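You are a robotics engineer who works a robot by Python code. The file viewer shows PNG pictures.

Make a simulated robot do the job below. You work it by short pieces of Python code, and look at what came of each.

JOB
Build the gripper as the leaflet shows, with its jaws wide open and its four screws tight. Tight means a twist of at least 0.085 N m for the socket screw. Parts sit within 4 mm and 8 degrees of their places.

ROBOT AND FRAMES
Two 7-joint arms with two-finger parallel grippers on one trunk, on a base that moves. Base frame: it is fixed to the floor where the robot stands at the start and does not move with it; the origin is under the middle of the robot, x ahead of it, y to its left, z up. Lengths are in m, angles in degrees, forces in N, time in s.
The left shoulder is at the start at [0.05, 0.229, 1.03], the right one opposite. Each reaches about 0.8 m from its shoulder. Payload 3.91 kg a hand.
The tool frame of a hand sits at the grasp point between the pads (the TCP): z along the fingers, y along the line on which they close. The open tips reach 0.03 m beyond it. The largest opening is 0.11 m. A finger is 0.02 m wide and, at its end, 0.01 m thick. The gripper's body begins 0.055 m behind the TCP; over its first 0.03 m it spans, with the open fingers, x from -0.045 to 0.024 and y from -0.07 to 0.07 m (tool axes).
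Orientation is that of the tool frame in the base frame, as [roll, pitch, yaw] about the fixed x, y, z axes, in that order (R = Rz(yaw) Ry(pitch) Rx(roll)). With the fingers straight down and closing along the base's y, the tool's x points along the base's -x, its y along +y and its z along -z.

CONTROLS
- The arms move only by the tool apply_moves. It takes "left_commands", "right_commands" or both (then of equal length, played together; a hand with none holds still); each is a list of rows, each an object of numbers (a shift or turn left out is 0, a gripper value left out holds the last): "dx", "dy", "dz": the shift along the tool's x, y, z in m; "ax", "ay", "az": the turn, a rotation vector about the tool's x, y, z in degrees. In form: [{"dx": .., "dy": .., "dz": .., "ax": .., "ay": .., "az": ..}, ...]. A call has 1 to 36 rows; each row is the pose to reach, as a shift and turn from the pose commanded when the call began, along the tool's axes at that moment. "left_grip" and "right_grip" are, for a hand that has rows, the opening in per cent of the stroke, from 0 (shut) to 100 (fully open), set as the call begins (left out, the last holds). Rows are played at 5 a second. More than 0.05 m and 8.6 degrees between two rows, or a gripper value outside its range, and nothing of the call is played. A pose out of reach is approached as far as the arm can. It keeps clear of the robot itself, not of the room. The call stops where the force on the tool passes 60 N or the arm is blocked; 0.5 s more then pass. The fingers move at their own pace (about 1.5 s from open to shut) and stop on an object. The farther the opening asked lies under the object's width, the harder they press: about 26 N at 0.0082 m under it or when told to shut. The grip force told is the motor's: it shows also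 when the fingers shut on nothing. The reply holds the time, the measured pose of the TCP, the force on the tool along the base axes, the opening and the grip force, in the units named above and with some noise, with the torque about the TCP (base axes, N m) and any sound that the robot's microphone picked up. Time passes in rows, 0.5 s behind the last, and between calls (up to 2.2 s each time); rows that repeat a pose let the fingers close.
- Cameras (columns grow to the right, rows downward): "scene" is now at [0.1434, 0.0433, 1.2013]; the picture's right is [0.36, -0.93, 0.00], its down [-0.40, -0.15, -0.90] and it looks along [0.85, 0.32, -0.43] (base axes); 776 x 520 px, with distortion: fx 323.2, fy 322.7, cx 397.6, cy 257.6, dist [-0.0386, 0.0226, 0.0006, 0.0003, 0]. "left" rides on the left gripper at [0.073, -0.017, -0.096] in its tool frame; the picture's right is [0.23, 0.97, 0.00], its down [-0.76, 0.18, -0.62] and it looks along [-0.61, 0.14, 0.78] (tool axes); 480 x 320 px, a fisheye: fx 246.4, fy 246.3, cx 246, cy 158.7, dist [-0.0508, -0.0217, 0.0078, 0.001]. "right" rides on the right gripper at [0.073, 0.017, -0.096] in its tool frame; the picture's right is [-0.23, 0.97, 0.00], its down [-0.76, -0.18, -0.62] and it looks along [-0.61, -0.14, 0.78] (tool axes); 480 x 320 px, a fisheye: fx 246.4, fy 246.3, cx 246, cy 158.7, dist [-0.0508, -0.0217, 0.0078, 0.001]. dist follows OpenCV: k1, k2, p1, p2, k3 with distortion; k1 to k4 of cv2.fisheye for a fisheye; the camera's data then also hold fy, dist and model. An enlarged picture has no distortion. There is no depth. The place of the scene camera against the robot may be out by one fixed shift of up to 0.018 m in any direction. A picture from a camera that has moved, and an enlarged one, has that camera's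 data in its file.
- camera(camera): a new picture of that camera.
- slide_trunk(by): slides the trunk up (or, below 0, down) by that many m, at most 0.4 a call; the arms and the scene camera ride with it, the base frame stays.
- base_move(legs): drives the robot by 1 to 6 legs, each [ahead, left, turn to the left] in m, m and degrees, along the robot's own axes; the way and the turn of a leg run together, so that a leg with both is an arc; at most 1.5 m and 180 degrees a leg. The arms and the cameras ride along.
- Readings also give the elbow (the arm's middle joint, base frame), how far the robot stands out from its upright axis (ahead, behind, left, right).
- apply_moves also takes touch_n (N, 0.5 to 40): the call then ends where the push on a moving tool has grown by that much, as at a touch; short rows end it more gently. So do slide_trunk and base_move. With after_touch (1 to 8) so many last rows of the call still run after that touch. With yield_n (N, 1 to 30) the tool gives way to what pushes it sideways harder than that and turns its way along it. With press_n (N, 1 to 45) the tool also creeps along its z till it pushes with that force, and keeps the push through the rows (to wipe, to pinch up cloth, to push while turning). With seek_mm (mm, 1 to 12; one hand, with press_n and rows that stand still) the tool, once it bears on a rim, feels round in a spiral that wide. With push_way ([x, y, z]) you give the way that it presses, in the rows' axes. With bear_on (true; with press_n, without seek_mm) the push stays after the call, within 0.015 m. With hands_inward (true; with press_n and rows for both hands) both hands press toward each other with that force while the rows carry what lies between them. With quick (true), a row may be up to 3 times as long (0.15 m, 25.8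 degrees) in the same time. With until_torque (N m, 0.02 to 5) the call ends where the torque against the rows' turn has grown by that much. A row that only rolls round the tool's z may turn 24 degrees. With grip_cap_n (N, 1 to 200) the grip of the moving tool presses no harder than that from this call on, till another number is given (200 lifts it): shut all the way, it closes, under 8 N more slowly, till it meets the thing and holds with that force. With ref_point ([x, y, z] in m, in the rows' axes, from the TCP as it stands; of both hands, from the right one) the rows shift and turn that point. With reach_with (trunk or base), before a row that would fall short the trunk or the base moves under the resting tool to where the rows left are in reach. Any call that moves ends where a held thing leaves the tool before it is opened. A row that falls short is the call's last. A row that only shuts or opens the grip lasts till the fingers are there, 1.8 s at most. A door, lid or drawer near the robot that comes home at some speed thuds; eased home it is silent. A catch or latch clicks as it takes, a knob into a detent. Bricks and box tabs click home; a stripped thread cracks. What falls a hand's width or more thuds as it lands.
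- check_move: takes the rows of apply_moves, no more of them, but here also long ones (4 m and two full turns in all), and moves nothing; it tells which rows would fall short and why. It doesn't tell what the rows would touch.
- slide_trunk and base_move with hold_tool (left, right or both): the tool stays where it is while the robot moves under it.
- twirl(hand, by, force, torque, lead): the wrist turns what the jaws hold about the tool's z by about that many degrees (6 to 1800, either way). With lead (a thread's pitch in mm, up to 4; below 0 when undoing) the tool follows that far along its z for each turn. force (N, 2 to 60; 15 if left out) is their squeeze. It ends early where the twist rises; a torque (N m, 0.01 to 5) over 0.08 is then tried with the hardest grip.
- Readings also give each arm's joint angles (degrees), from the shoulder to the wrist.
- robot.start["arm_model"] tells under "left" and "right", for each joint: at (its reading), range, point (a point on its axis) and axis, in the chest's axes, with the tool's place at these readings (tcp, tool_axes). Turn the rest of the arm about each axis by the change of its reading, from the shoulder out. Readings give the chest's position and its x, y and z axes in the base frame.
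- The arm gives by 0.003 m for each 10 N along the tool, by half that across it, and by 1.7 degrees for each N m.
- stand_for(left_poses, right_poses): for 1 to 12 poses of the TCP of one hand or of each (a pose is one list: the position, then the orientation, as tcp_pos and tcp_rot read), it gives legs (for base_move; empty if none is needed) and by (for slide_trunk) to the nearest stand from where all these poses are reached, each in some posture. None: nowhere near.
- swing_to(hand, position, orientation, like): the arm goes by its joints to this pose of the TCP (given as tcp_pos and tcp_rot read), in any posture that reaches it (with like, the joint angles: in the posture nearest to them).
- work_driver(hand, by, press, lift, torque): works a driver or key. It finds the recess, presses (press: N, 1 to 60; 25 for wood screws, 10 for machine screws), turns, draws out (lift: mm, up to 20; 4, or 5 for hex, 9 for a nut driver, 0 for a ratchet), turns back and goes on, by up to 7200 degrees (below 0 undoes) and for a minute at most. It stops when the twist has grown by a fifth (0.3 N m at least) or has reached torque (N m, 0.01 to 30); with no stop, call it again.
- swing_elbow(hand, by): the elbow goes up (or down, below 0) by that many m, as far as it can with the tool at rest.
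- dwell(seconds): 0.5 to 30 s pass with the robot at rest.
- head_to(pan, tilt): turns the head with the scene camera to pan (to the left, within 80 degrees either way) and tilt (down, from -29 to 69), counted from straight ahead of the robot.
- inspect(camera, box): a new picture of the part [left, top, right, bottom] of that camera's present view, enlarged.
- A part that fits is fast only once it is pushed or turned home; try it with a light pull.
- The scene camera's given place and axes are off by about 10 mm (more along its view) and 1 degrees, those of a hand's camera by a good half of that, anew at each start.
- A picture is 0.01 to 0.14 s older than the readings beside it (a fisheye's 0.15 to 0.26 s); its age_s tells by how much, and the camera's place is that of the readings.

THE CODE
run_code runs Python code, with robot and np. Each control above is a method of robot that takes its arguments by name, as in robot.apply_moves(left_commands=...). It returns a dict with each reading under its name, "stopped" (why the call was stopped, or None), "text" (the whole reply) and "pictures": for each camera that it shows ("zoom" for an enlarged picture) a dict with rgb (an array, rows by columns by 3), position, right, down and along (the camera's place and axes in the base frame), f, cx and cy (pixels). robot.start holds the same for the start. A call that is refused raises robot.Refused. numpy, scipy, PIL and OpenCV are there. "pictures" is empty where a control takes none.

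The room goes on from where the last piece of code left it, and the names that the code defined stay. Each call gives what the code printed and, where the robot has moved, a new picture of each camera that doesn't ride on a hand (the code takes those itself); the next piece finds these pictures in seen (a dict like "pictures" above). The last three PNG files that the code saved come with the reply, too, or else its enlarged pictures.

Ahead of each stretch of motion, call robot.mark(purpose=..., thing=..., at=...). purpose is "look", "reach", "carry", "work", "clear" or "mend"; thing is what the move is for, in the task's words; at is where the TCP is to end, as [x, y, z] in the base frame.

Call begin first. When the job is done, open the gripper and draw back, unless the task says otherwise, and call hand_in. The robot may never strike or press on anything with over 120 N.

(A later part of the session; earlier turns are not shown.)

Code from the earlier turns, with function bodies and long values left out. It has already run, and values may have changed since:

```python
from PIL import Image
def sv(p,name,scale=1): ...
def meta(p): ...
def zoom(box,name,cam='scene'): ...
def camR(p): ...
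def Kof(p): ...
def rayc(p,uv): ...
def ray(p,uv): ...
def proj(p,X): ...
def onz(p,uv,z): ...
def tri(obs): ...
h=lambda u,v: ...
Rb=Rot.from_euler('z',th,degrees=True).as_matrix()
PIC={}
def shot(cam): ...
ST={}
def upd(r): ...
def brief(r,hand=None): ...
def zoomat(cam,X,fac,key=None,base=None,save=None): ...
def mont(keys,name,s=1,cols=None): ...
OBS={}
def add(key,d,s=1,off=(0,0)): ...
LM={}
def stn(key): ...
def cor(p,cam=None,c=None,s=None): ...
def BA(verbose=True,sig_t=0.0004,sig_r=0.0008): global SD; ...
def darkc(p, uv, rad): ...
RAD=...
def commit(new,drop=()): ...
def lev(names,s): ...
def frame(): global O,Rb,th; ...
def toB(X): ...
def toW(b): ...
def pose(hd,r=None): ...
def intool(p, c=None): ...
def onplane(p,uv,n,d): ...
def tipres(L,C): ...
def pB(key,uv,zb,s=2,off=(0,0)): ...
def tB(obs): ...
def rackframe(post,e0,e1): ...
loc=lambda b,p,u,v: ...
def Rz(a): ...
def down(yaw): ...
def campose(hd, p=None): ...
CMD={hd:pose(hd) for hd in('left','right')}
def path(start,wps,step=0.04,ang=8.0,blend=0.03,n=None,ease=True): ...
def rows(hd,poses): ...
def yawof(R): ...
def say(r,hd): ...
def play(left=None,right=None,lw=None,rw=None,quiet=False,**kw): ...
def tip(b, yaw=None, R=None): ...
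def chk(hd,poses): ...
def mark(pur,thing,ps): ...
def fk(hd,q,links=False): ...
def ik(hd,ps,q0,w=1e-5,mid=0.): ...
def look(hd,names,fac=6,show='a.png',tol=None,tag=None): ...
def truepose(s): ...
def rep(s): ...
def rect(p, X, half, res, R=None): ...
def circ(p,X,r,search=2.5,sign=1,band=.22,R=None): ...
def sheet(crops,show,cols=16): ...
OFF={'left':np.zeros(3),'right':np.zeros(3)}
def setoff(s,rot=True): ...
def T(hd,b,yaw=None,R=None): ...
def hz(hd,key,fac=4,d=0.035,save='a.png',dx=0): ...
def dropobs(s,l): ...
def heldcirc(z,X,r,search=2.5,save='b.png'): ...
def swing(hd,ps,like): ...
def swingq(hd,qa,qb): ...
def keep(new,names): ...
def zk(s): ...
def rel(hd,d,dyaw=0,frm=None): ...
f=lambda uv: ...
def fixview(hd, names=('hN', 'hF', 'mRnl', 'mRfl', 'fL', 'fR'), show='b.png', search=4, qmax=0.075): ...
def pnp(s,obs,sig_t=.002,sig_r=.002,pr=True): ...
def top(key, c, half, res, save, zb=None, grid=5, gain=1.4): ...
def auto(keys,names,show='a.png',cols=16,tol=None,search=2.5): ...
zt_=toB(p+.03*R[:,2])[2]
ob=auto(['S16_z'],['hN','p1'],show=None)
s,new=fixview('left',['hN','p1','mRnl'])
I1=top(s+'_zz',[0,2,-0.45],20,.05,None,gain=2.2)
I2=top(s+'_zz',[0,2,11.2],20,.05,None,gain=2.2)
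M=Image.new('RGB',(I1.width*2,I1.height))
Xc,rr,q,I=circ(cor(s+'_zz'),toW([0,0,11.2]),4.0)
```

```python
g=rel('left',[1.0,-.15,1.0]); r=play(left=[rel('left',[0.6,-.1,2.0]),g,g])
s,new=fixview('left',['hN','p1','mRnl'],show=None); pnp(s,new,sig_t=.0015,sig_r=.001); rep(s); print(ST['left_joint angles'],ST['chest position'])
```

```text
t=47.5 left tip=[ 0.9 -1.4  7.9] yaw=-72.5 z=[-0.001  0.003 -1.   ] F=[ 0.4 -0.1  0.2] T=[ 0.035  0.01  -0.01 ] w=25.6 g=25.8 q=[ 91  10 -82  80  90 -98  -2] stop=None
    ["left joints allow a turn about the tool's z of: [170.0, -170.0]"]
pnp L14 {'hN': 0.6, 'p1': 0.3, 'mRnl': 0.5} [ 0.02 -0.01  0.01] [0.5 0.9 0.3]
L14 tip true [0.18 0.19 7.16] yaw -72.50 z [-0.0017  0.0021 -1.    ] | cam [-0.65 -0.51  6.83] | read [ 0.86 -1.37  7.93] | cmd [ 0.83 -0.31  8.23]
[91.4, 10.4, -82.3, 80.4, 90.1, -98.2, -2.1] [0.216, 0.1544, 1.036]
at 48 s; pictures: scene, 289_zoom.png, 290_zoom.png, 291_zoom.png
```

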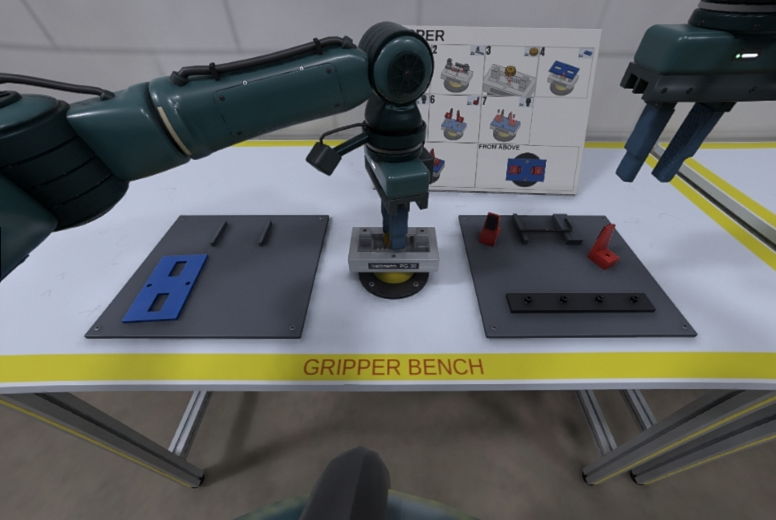

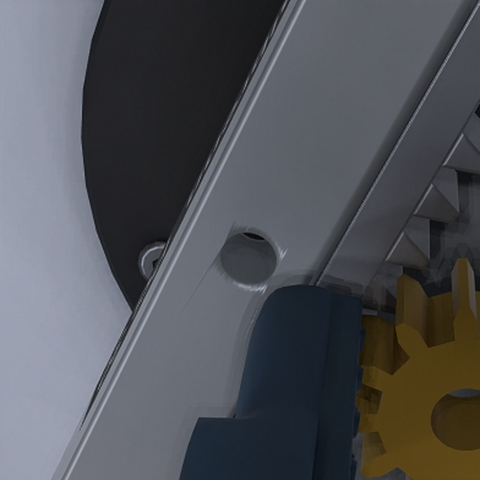

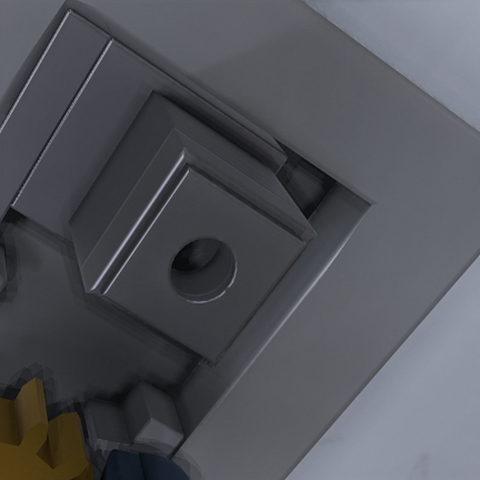

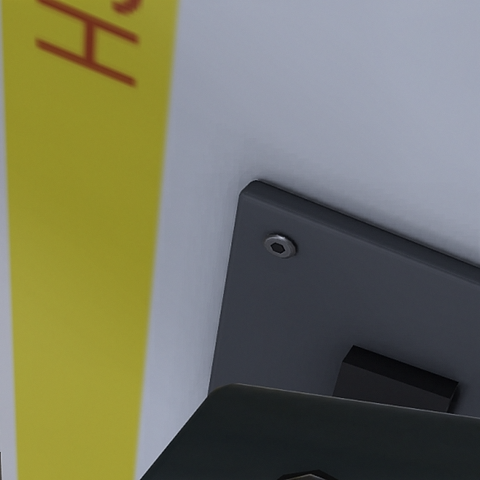

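```python
r=play(left=[rel('left',[.25,-.2,d]) for d in(-1,-2.2,-3.4,-4.6,-5.6,-6.3,-6.3)],touch_n=5)
s,new=fixview('left',['hN','p1','mRnl'],show=None); pnp(s,new,sig_t=.0015,sig_r=.001); rep(s)
z=hz('left',s,4,0.035,'c.png')
```

```text
t=49.1 left tip=[ 0.4 -0.4  1.3] yaw=-72.5 z=[ 0.001  0.002 -1.   ] F=[-0.5  0.7  0.3] T=[-0.031 -0.063  0.   ] w=25.6 g=26.1 q=[ 91  10 -83  81  90 -98  -2] stop=None
    ["left joints allow a turn about the tool's z of: [170.0, -170.0]"]
pnp L15 {'hN': 0.4, 'p1': 0.2, 'mRnl': 0.3} [ 0.01 -0.01  0.01] [0.  1.2 0.4]
L15 tip true [ 0.22 -0.2   1.36] yaw -72.46 z [-0.0006  0.0022 -1.    ] | cam [-0.22 -1.38  0.97] | read [ 0.42 -0.39  1.33] | cmd [ 1.08 -0.51  1.93]
at 49 s; pictures: scene, c.png
```

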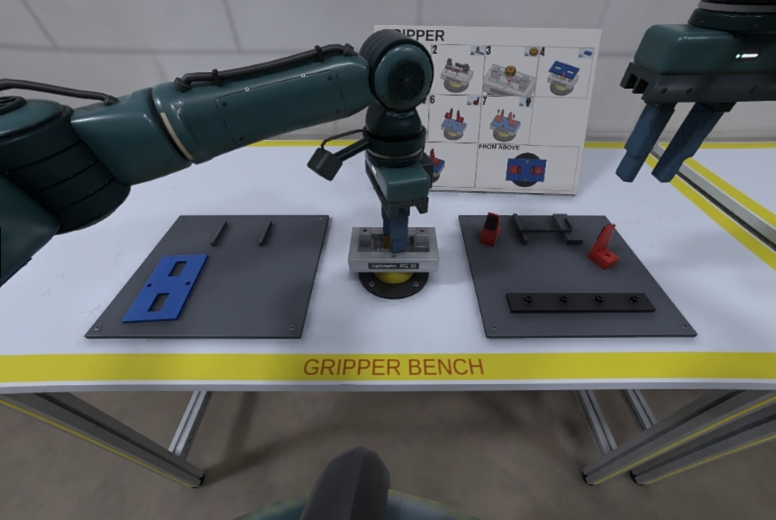

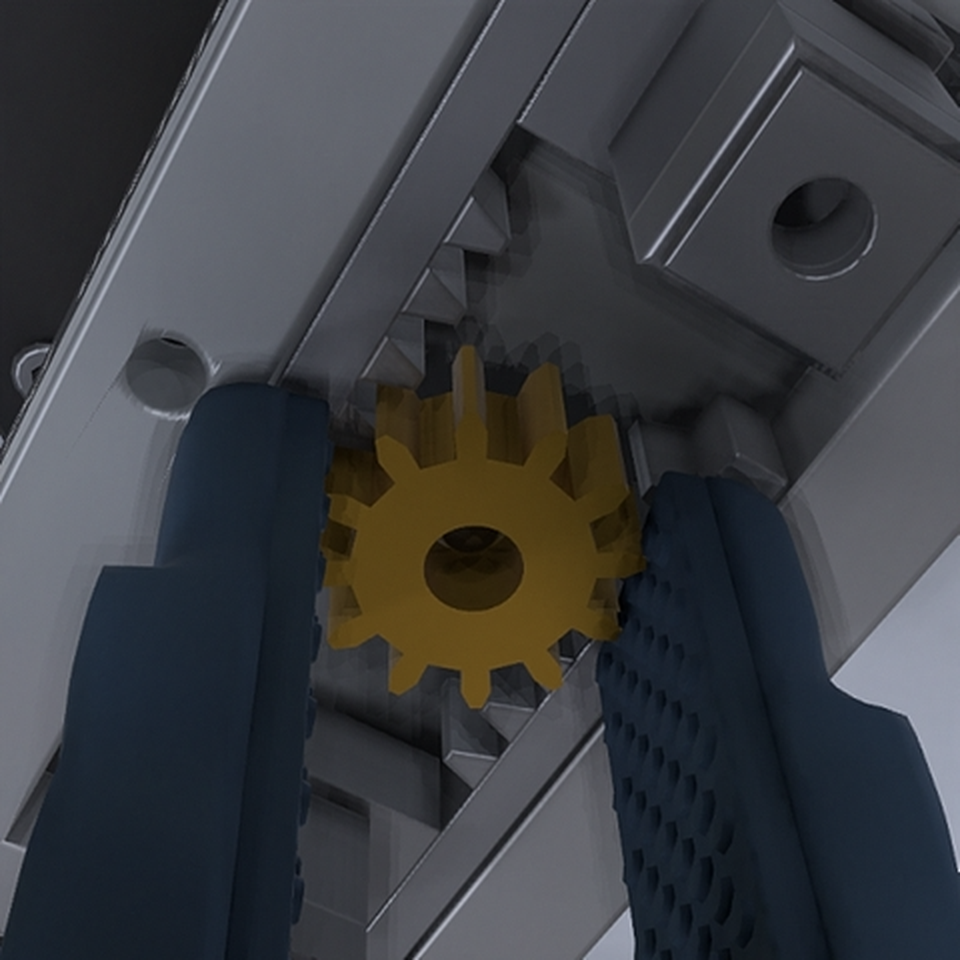

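```python
mark('clear','pinion',rel('left',[0,0,40]))
r=play(left=[CMD['left']],lw=36)
s,new=fixview('left',['hN','p1','mRnl'],show=None); pnp(s,new,sig_t=.0015,sig_r=.001); rep(s)
z=hz('left',s,4,0.035,'c.png')
zc=-49.6
cn=[pB('L1_cover',uv,zc) for uv in [(261,146),(674,210),(542,868),(192,823)]]
sl=[pB('L1_cover',uv,zc) for uv in [(408,254),(507,268),(475,459),(380,446),(356,619),(446,631),(420,792),(333,781)]]
ho=[pB('L1_cover',uv,zc) for uv in [(264,519),(561,561)]]
cc=np.mean(cn,0); d=cn[2]+cn[3]-cn[0]-cn[1]; yC=np.degrees(np.arctan2(d[1],d[0])); print(cc,yC)
for q in cn+sl+ho: print((Rz(-yC)@(q-cc)).round(1),end=' ')
LM['cR']=toW(ho[0]); LM['cL']=toW(ho[1]); RAD['cR']=RAD['cL']=.0035
print(circ(cor('L1_cover'),LM['cR'],3.5)[1:3])
```

```text
t=49.7 left tip=[ 1.  -1.4  1.3] yaw=-73.1 z=[-0.001  0.003 -1.   ] F=[0.5 0.6 0. ] T=[-0.003  0.022 -0.01 ] w=35.4 g=0.0 q=[ 91  10 -83  80  90 -98  -2] stop=None
    ["left joints allow a turn about the tool's z of: [170.0, -170.0]"]
pnp L16 {'p1': 0.0, 'mRnl': 0.1} [-0. -0.  0.] [0.  0.1 0.2]
L16 tip true [ 0.18 -1.21  1.38] yaw -73.04 z [ 0.0016  0.0019 -1.    ] | cam [ 0.13 -1.26  1.16] | read [ 0.96 -1.4   1.33] | cmd [ 1.08 -0.51  1.93]
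[-36.6678 328.6374 -49.6   ] 4.357888438877896
[-61.8 -35.    0. ] [-61.7  35.    0. ] [61.7 35.   0. ] [ 61.7 -35.    0. ] [-48.5  -8.4   0. ] [-48.6   8.7   0. ] [-16.    8.6   0. ] [-15.9  -8.6   0. ] [16.2 -8.6  0. ] [16.2  8.4  0. ] [49.   8.4  0. ] [49.  -8.6  0. ] [ -0.  -27.6   0. ] [ 0.1 27.2  0. ] (np.float64(3.512991293605835), np.float64(0.017505798679265328))
at 50 s; pictures: scene, c.png
```

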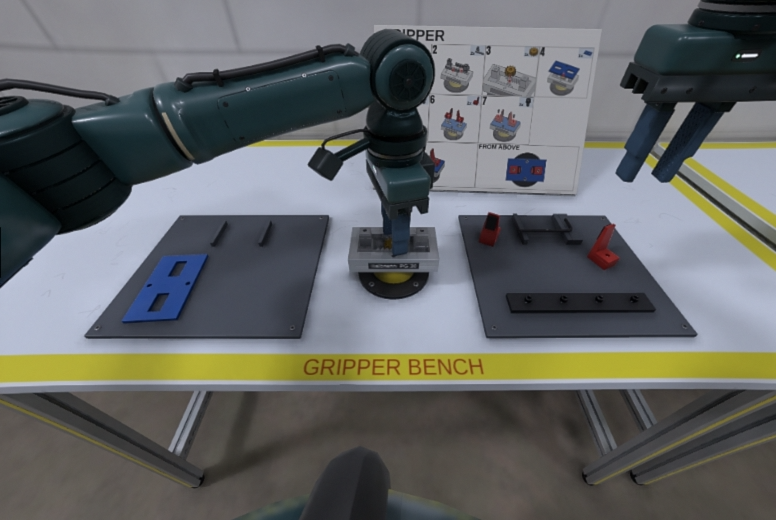

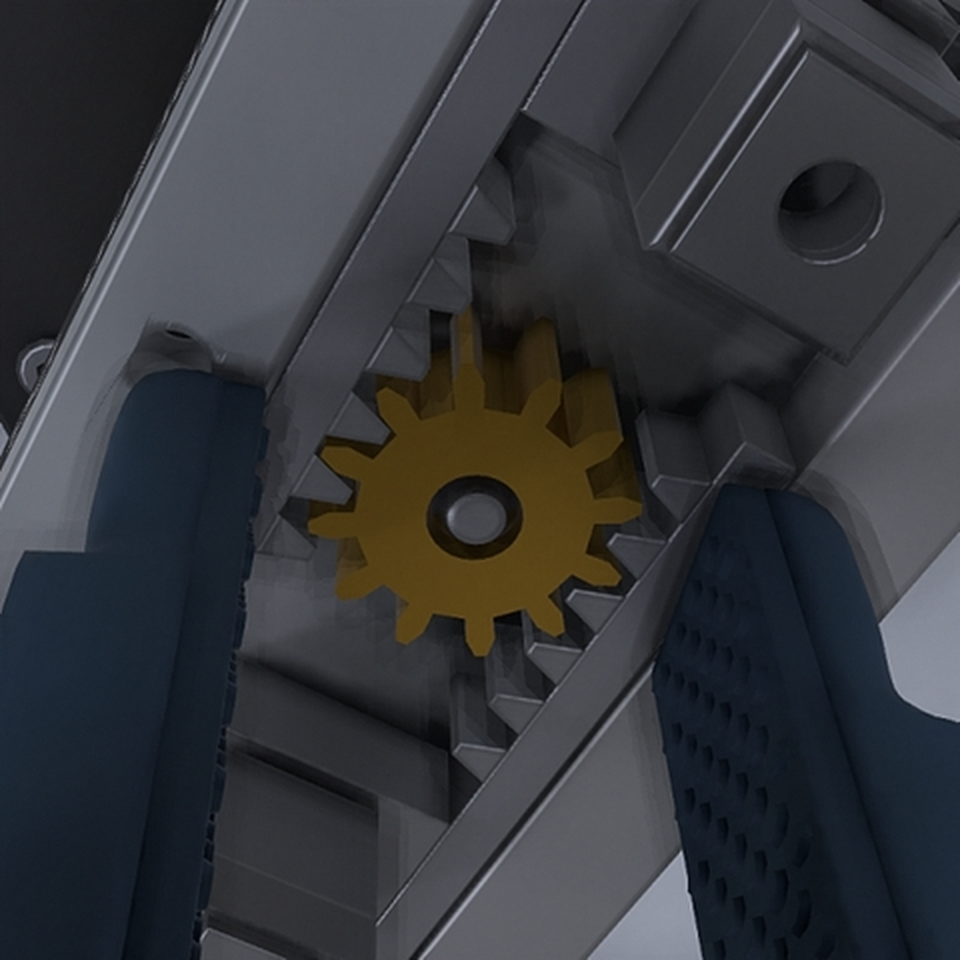

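```python
for k in [k for k in OBS if k[0].startswith('L1') and len(stn(k[0]))>2]: pass
OFF['left']=Rb@np.array([.2,-.3,-.4])/1000
r=play(left=[rel('left',[0,0,10]),rel('left',[0,0,28])],quiet=True) if False else None
mark('reach','cover',tip([cc[0],cc[1],-53],yC))
g=T('left',[cc[0],cc[1],-36],yC)
r=play(left=path(CMD['left'],[rel('left',[0,0,48]),T('left',[-10,130,50],-45),T('left',[cc[0],cc[1],10],yC),g],blend=.02)+[g],lw=86)
s,new=fixview('left',['cR','cL','mLnl','mLnr','mLfl','mLfr']); pnp(s,new,sig_t=.0015,sig_r=.0015); rep(s)
z=hz('left',s,1.8,0.04,'c.png')
sv(zoomat('scene',toW([0,0,5]),6,'S18_z'),'d.png')
```

```text
t=53.0 left tip=[-36.5 328.  -36.9] yaw=4.1 z=[ 0. -0. -1.] F=[-0.4 -0.3  0.1] T=[-0.003 -0.009  0.02 ] w=85.6 g=0.1 q=[ 82  65 -80 106  88 -94  45] stop=None
    ["left joints allow a turn about the tool's z of: [210.0, -120.0]"]
pnp L17 {'cR': 1.1, 'cL': 2.1, 'mLnl': 0.9, 'mLfr': 0.2} [-0.03  0.01  0.08] [-0.1 -0.4 -0.2]
L17 tip true [-35.57 328.49 -37.26] yaw 4.15 z [ 0.0023  0.0009 -1.    ] | cam [-35.3  328.81 -37.05] | read [-36.45 328.02 -36.87] | cmd [-36.87 328.94 -35.6 ]
at 53 s; pictures: scene, b.png, c.png, d.png
```

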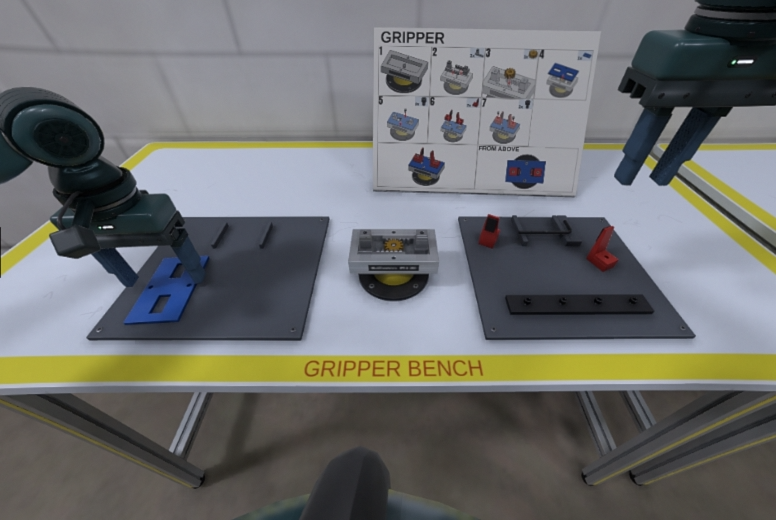

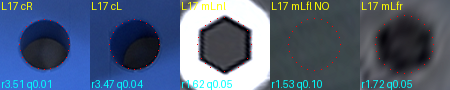

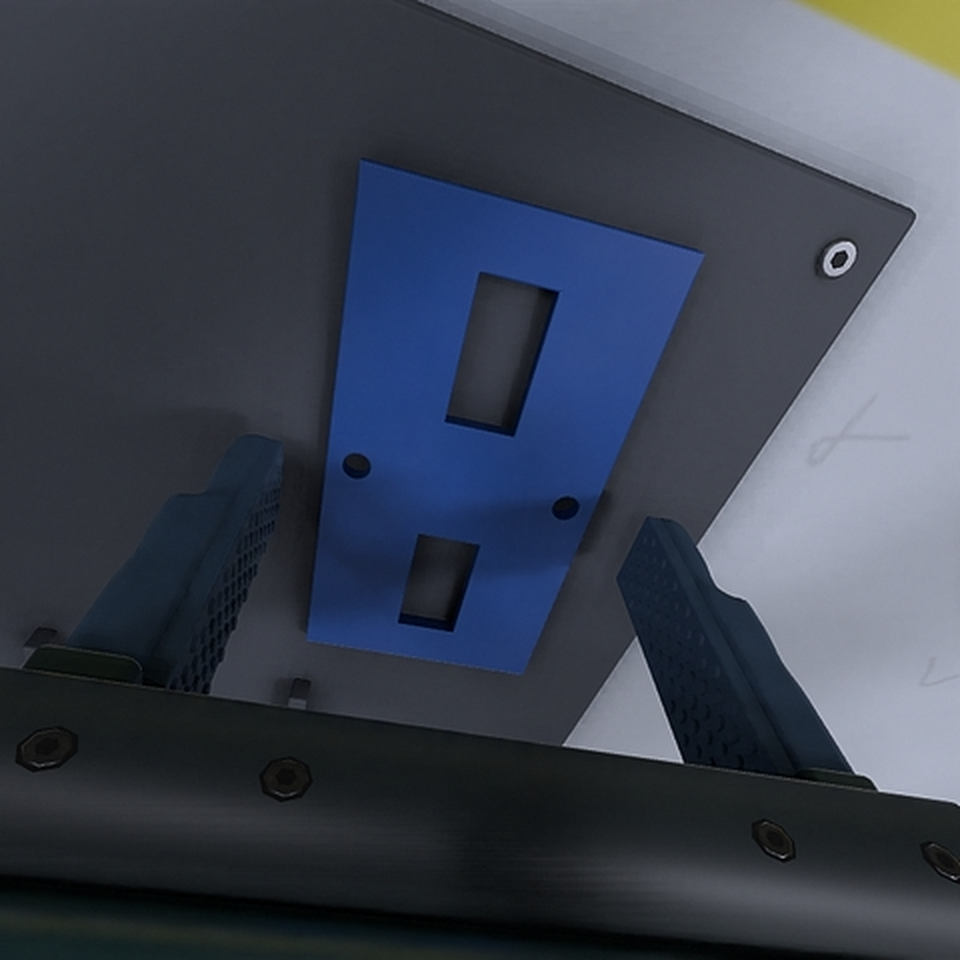

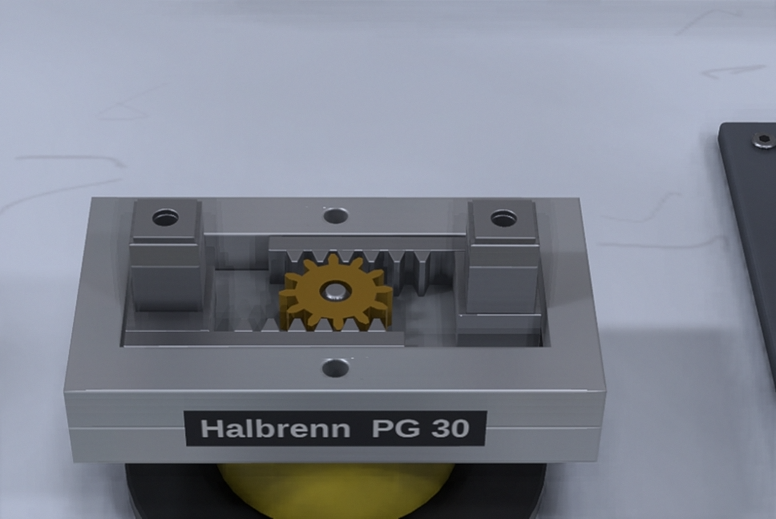

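```python
r=play(left=[rel('left',[-.9,.1,d],.2) for d in(-5,-10,-13,-15,-16,-16)],touch_n=3)
s,new=fixview('left',['cR','cL','mLnl','mLfr'],show=None); pnp(s,new,sig_t=.0015,sig_r=.0015); rep(s)
p,R=truepose(s); zt_=toB(p+.03*R[:,2])[2]
if not r['stopped'] and -53.9<zt_<-52.7: r=play(left=[CMD['left']],lw=0)
z=hz('left',s,2.2,0.04,'c.png')
```

```text
t=54.4 left tip=[-37.5 327.9 -51.6] yaw=4.1 z=[ 0.002  0.    -1.   ] F=[-0.9 -0.5  2.3] T=[0.044 0.038 0.   ] w=85.6 g=0.1 q=[ 80  65 -80 106  86 -92  45] stop=None
    ["left joints allow a turn about the tool's z of: [210.0, -120.0]"]
pnp L18 {'cR': 0.7, 'cL': 2.1, 'mLnl': 1.2} [ 0.    0.05 -0.03] [-0.1  0.4 -0. ]
L18 tip true [-37.07 327.63 -53.25] yaw 4.10 z [ 0.0033  0.0004 -1.    ] | cam [-37.01 327.24 -53.18] | read [-37.51 327.86 -51.57] | cmd [-37.77 329.04 -51.6 ]
t=55.5 left tip=[-37.6 327.7 -51.6] yaw=4.1 z=[ 0.002  0.    -1.   ] F=[-0.9  0.1  2.2] T=[-0.006  0.013 -0.03 ] w=69.2 g=25.6 q=[ 80  65 -80 106  86 -92  45] stop=None
    ["left joints allow a turn about the tool's z of: [210.0, -120.0]"]
at 56 s; pictures: scene, c.png
```

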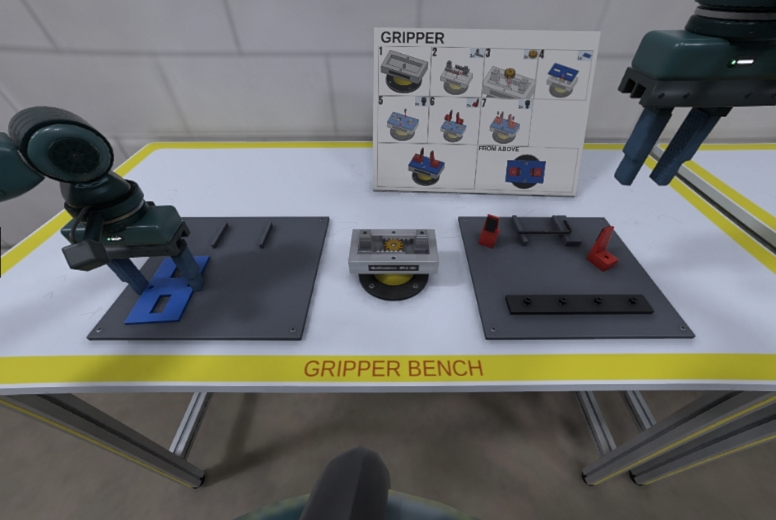

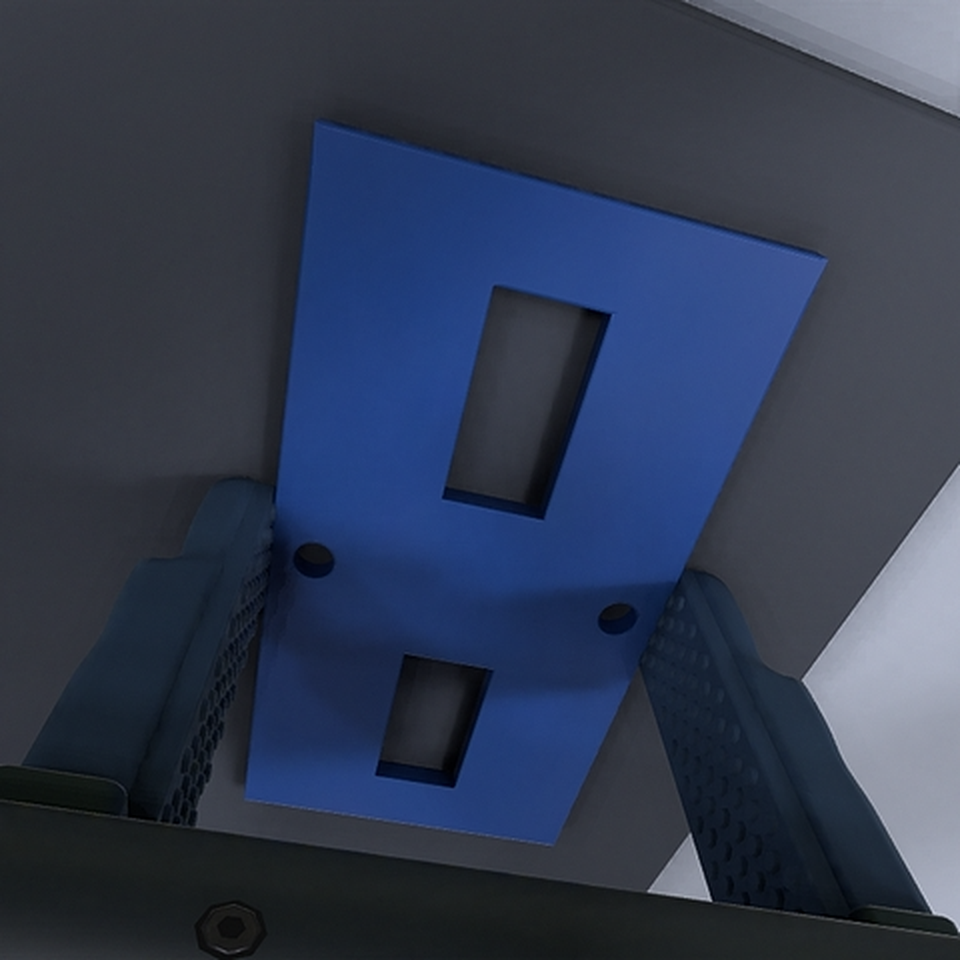

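```python
OFF['left']=Rb@np.array([.3,0,-.8])/1000
mark('carry','cover',tip([0,0,0],-90))
g=T('left',[0.3,0.2,27.5],-90)
pth=path(CMD['left'],[rel('left',[0,0,70]),T('left',[-15,150,55],-50),T('left',[0.3,0.2,55],-90),g],blend=.03); chk('left',pth)
r=play(left=pth+[g])
ob=auto(['S18_z'],['hN','hF'],show=None)
for l,uv in dict(pNR=(551,347),pNL=(120,347),bFL=(92,197),bFR=(580,197),bNL=(64,391),bNR=(606,391)).items(): ob[('S18_z',l)]=np.array(uv,float)
pnp('S18',ob,sig_t=.001,sig_r=.001)
for y in (40,-40):
    Xc,rr,q,I=circ(cor('S18_z'),toW([0,y,21.8]),3.0); print('post',toB(Xc).round(2),rr,q)
s,new=fixview('left',['mRnl','mRfl','mLnr','mLfr','fL','fR'],show=None); print(new.keys())
z=hz('left',s,1.8,0.035,'c.png',dx=0.012)
sv(zoomat('scene',toW([0,0,12]),6,'S19_z'),'d.png',2)
```

```text
check: every row is in reach
t=59.1 left tip=[-1.4 -0.3 27.5] yaw=-90.3 z=[-0.002 -0.009 -1.   ] F=[-0.7 -0.1 -0.5] T=[-0.019  0.006 -0.02 ] w=69.2 g=26.2 q=[ 94  11 -82  81  93 -98 -20] stop=None
    ["left joints allow a turn about the tool's z of: [150.0, -190.0]"]
pnp S18 {'hN': 0.5, 'hF': 0.3, 'pNR': 0.7, 'pNL': 0.6, 'bFL': 0.2, 'bFR': 0.6, 'bNL': 0.2, 'bNR': 0.4} [ 0.01  0.   -0.  ] [ 0.6 -0.1 -0.1]
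post [ 0.43 39.69 21.8 ] 2.960596222355023 0.052644142782216644
post [  0.28 -39.14  21.8 ] 2.9652463446350583 0.04476774424417236
dict_keys([])
at 59 s; pictures: scene, c.png, d.png
```

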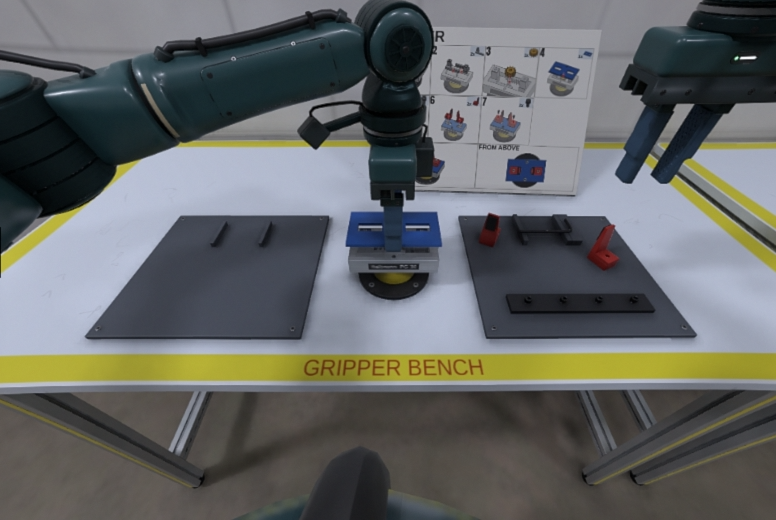

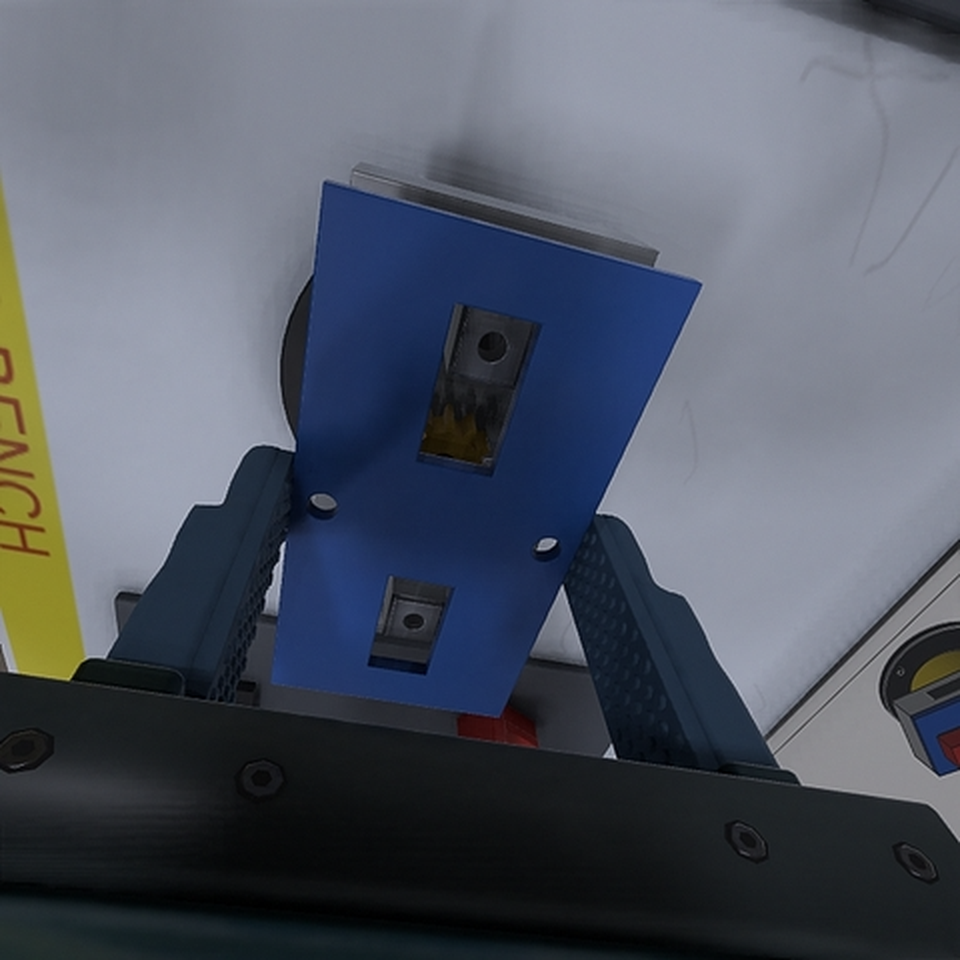

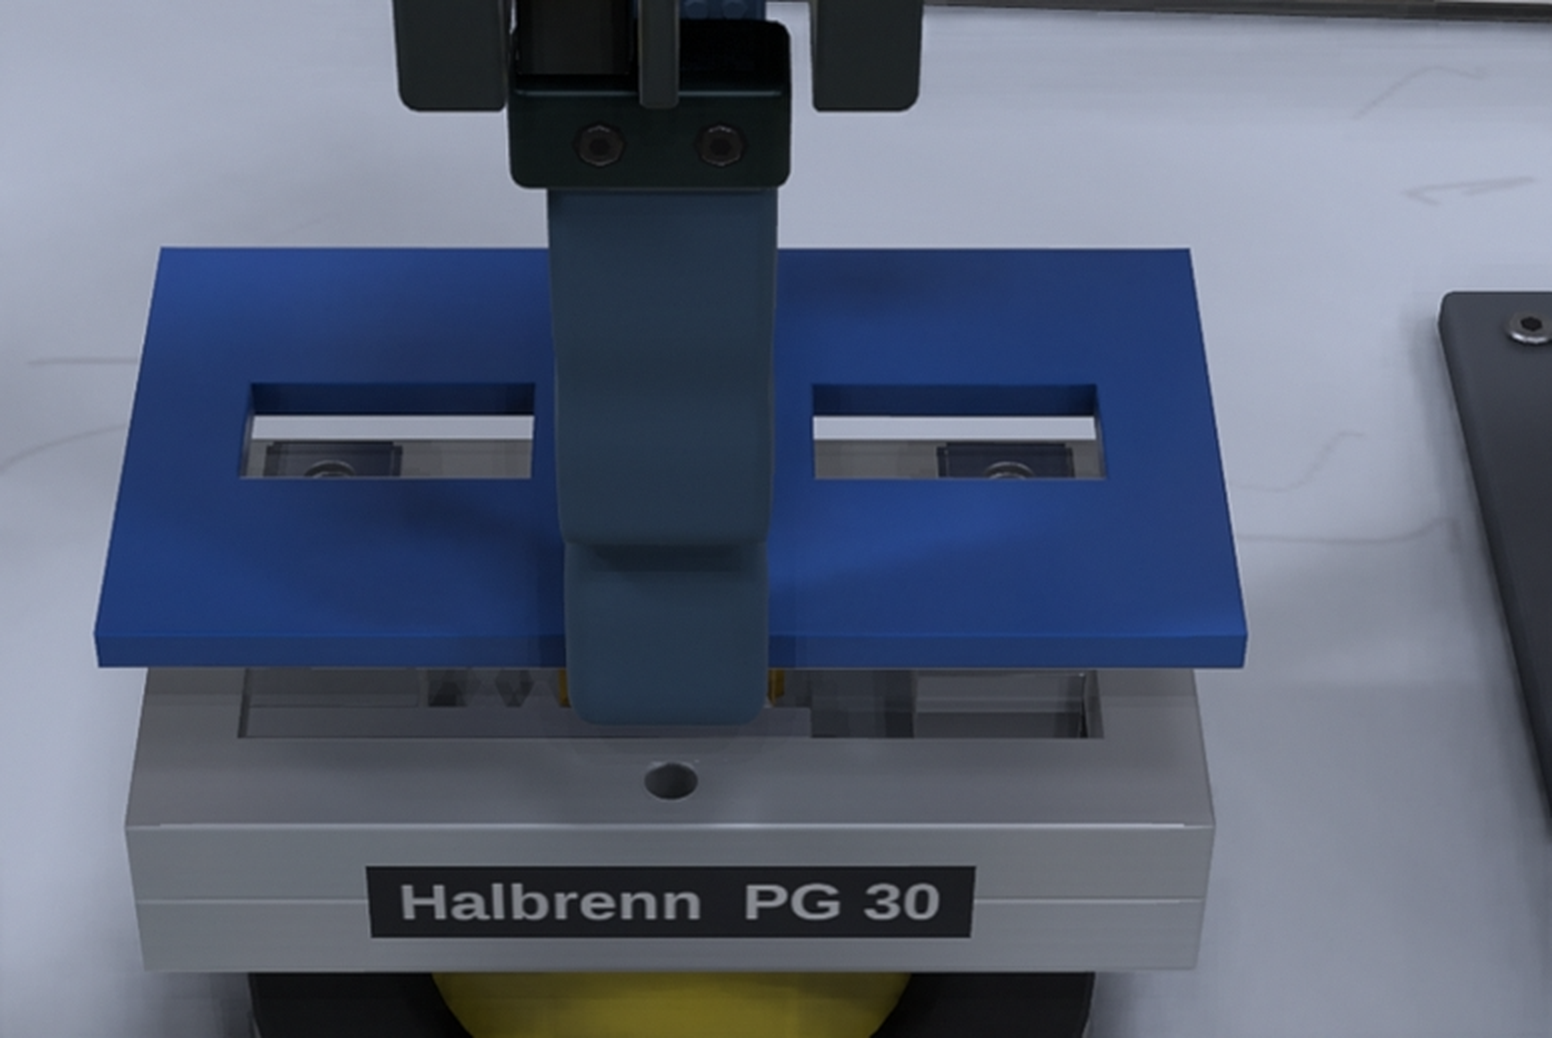

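```python
LM['p1']=toW([0.3,39.72,21.8]); LM['p2']=toW([0.0,-39.15,21.8]); RAD['p2']=.003
b=PIC[s+'_full']
for l in ['p1','p2']: zoomat('left',LM[l],6,s+'_'+l,b)
zoomat('left',toW([0,55,20]),3.2,s+'_e',b,'a.png')
new=auto(zk(s),['p1','p2'],show='b.png',search=3); print(new.keys())
ob=auto(['S19_z'],['hN','mRfl'],show=None)
for l,uv in dict(pNR=(1104,738),pNL=(238,738),bNL=(125,825),bNR=(1215,826)).items(): ob[('S19_z',l)]=(np.array(uv,float)+.5)/2-.5
pnp('S19',ob,sig_t=.001,sig_r=.001)
```

```text
dict_keys([('L19_p1', 'p1'), ('L19_p2', 'p2')])
pnp S19 {'hN': 0.1, 'pNR': 0.7, 'pNL': 0.6, 'bNL': 0.7, 'bNR': 0.2} [-0.   -0.01  0.  ] [ 0.6 -0.  -0.3]
at 59 s; pictures: a.png, b.png
```

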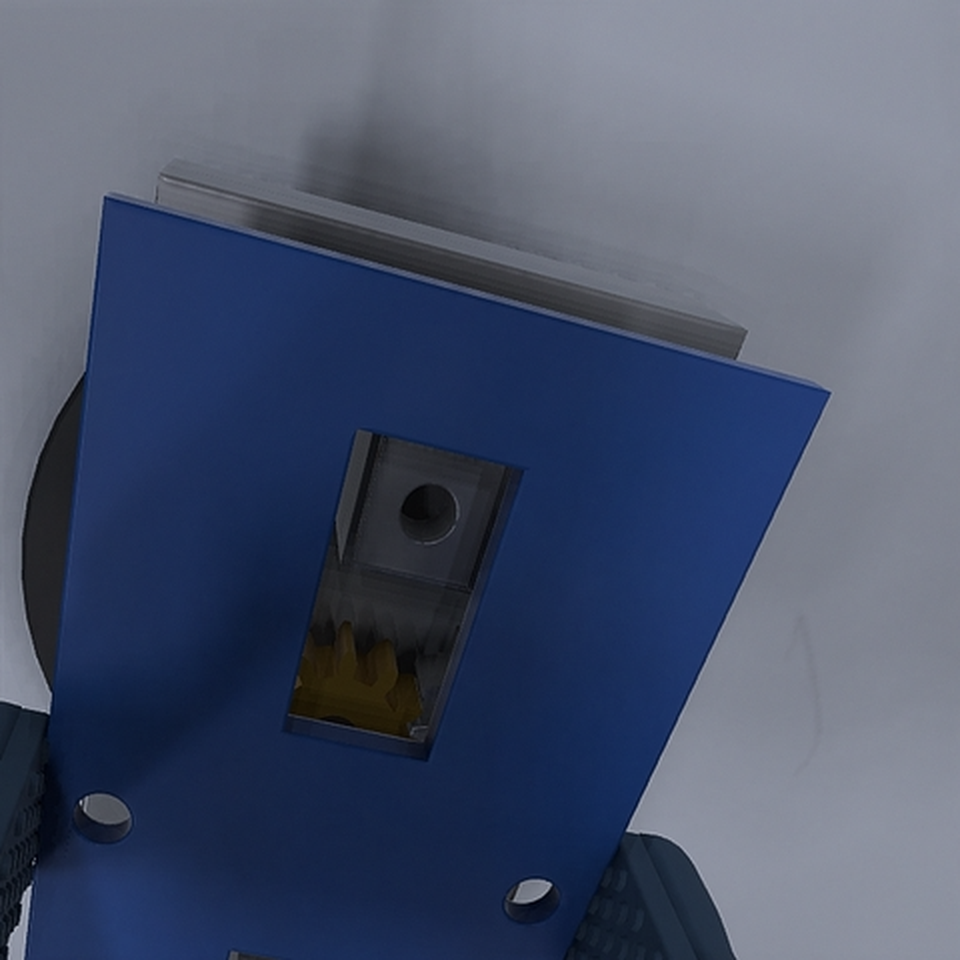

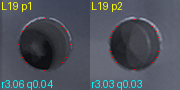

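```python
h2=lambda u,v:(np.array([u,v])+.5)/2-.5
new[(s+'_e','bNL')]=h2(160,175); new[(s+'_e','bFL')]=h2(747,331)
pnp(s,new,sig_t=.0015,sig_r=.0015); rep(s)
C4={'NL':tB([(s+'_e',(104,197),2),('S19_z',(95,633),2)]),'FL':tB([(s+'_e',(831,393),2),('S19_z',(161,247),2)]),'NR':tB([(s+'_z',(272,683),2),('S19_z',(1247,634),2)]),'FR':tB([(s+'_z',(501,717),2),('S19_z',(1189,249),2)])}
print(C4); print(np.mean([v[0] for v in C4.values()],0))
for x in (-27.5,27.5):
    for zz in (31,32): Xc,rr,q,I=circ(cor(s+'_e'),toW([x,0,zz]),3.5); print(toB(Xc).round(2),round(rr,2),round(q,3))
print([pB('S19_z',uv,31.5).round(2) for uv in [(95,633),(161,247),(1247,634),(1189,249)]])
```

```text
pnp L19 {'p1': 0.6, 'p2': 0.5, 'bNL': 0.7, 'bFL': 0.4} [ 0.01 -0.   -0.05] [-0.   0.7  2.7]
L19 tip true [-2.3   0.18 28.47] yaw -90.34 z [-0.0002 -0.0089 -1.    ] | cam [-2.44 -0.46 25.79] | read [-1.41 -0.25 27.53] | cmd [-0.   0.2 28.3]
{'NL': (array([-37. ,  61.7,  31.2]), [0.1, 0.1]), 'FL': (array([33.8, 61.4, 30.3]), [0.1, 0.1]), 'NR': (array([-37.6, -62.1,  32.1]), [0.4, 0.4]), 'FR': (array([ 32.7, -62.6,  31.7]), [0.6, 0.6])}
[-2.025 -0.4   31.325]
[-30.01  -1.39  31.  ] 3.27 0.098
[-29.98  -0.77  32.  ] 3.24 0.122
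[25.46 -1.04 31.  ] 3.83 0.088
[25.09 -0.41 32.  ] 3.79 0.088
[array([-37.38,  61.54,  31.5 ]), array([32.09, 61.24, 31.5 ]), array([-37.38, -61.93,  31.5 ]), array([ 32.06, -62.25,  31.5 ])]
at 59 s; pictures: none, as the robot has not moved
```

```python
sC=s; pC,RC=truepose(s)
covT=[RC.T@(toW(b_)-pC) for b_ in ([-37.3,61.6,31.2],[32.7,61.3,30.6],[-37.5,-62,32.1],[32.5,-62.3,31.6])]
def covrep(s):
    p,R=truepose(s); c=np.array([toB(p+R@q) for q in covT]); print('cover centre',c.mean(0).round(2),'left x',c[:2,0].mean().round(2),'right x',c[2:,0].mean().round(2),'z',c[:,2].round(1))
g=rel('left',[2.2,.4,-3],.3); r=play(left=[rel('left',[1.5,.3,-1],.2),g,g])
s,new=fixview('left',['p1','p2'],show='b.png'); pnp(s,new,sig_t=.002,sig_r=.0007); rep(s); covrep(s)
sv(zoomat('scene',toW([0,0,12]),6,'S20_z'),'d.png',2)
```

```text
t=59.9 left tip=[ 1.6  0.2 25. ] yaw=-90.3 z=[-0.    -0.005 -1.   ] F=[ 0.5  0.9 -0.8] T=[ 0.009  0.028 -0.01 ] w=69.2 g=25.8 q=[ 94  11 -83  80  92 -98 -20] stop=None
    ["left joints allow a turn about the tool's z of: [150.0, -190.0]"]
pnp L20 {'p1': 0.7, 'p2': 0.8} [ 0.   -0.   -0.02] [1.  0.3 0.5]
L20 tip true [ 0.73  0.33 24.89] yaw -90.20 z [ 0.0004 -0.007  -1.    ] | cam [-0.26  0.33 24.35] | read [ 1.62  0.24 25.03] | cmd [ 2.2  0.6 25.3]
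cover centre [ 0.63 -0.2  27.8 ] left x 0.58 right x 0.68 z [27.7 27.2 28.4 27.9]
at 60 s; pictures: scene, b.png, d.png
```

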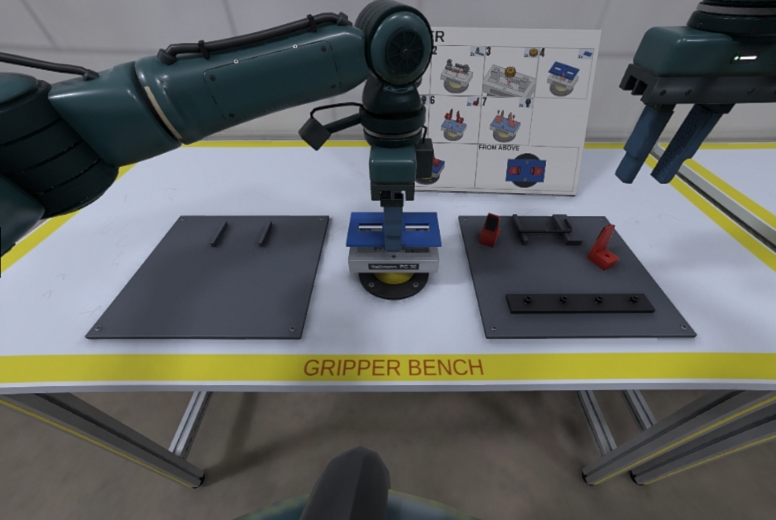

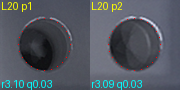

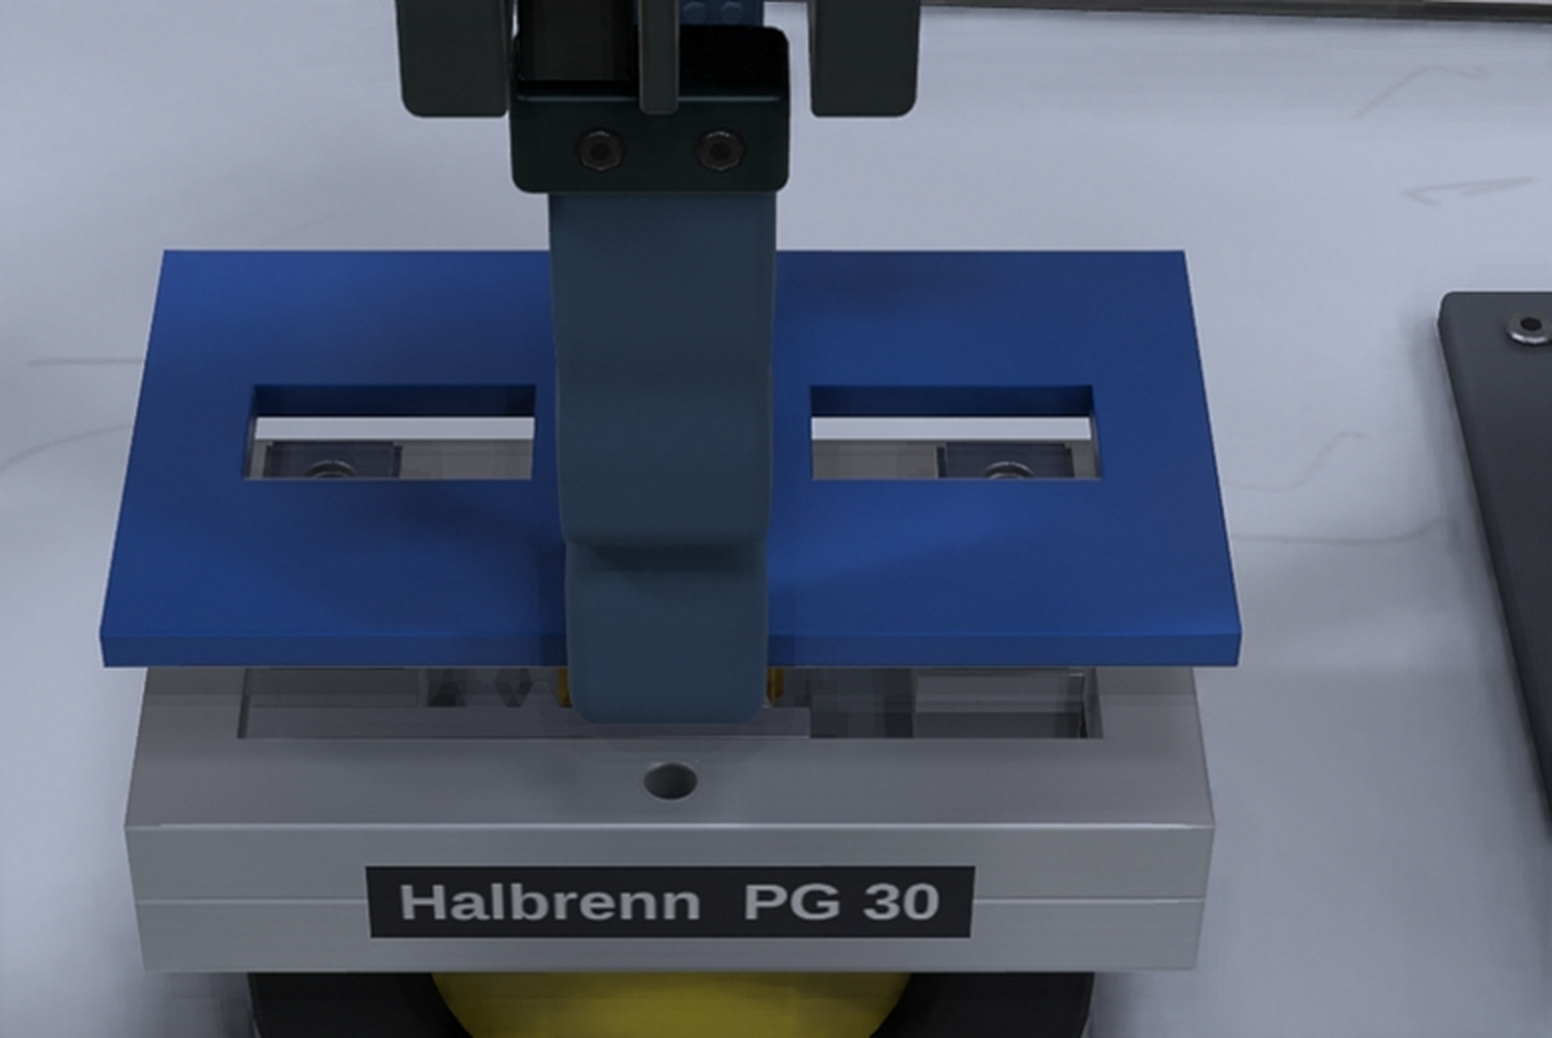

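```python
r=play(left=[rel('left',[-.55,.3,d]) for d in(-1.5,-3,-4.5,-6.5,-10,-14,-18,-21,-22.6,-22.6)],touch_n=3.5)
s,new=fixview('left',['p1','p2','mRnl','mRfl'],show='b.png'); pnp(s,new,sig_t=.002,sig_r=.0007); rep(s); covrep(s)
z=hz('left',s,1.8,0.035,'c.png',dx=0.012)
sv(zoomat('scene',toW([0,0,12]),6,'S21_z'),'d.png',2)
```

```text
t=62.1 left tip=[0.1 1.1 1.7] yaw=-90.2 z=[-0.    -0.005 -1.   ] F=[ 0.4 -0.9 -1.7] T=[ 0.009 -0.003  0.01 ] w=69.2 g=26.2 q=[ 92  11 -84  81  90 -96 -20] stop=None
    ["left joints allow a turn about the tool's z of: [150.0, -190.0]"]
pnp L21 {'p1': 0.1, 'p2': 0.1} [ 0. -0.  0.] [ 0.8 -0.  -0.3]
L21 tip true [ 0.76 -0.03  0.87] yaw -90.25 z [ 0.0011 -0.0061 -1.    ] | cam [-0.01  0.24  1.19] | read [0.1  1.06 1.73] | cmd [1.65 0.9  2.7 ]
cover centre [ 0.66 -0.57  3.78] left x 0.66 right x 0.65 z [3.7 3.2 4.3 3.9]
at 62 s; pictures: scene, b.png, c.png, d.png
```

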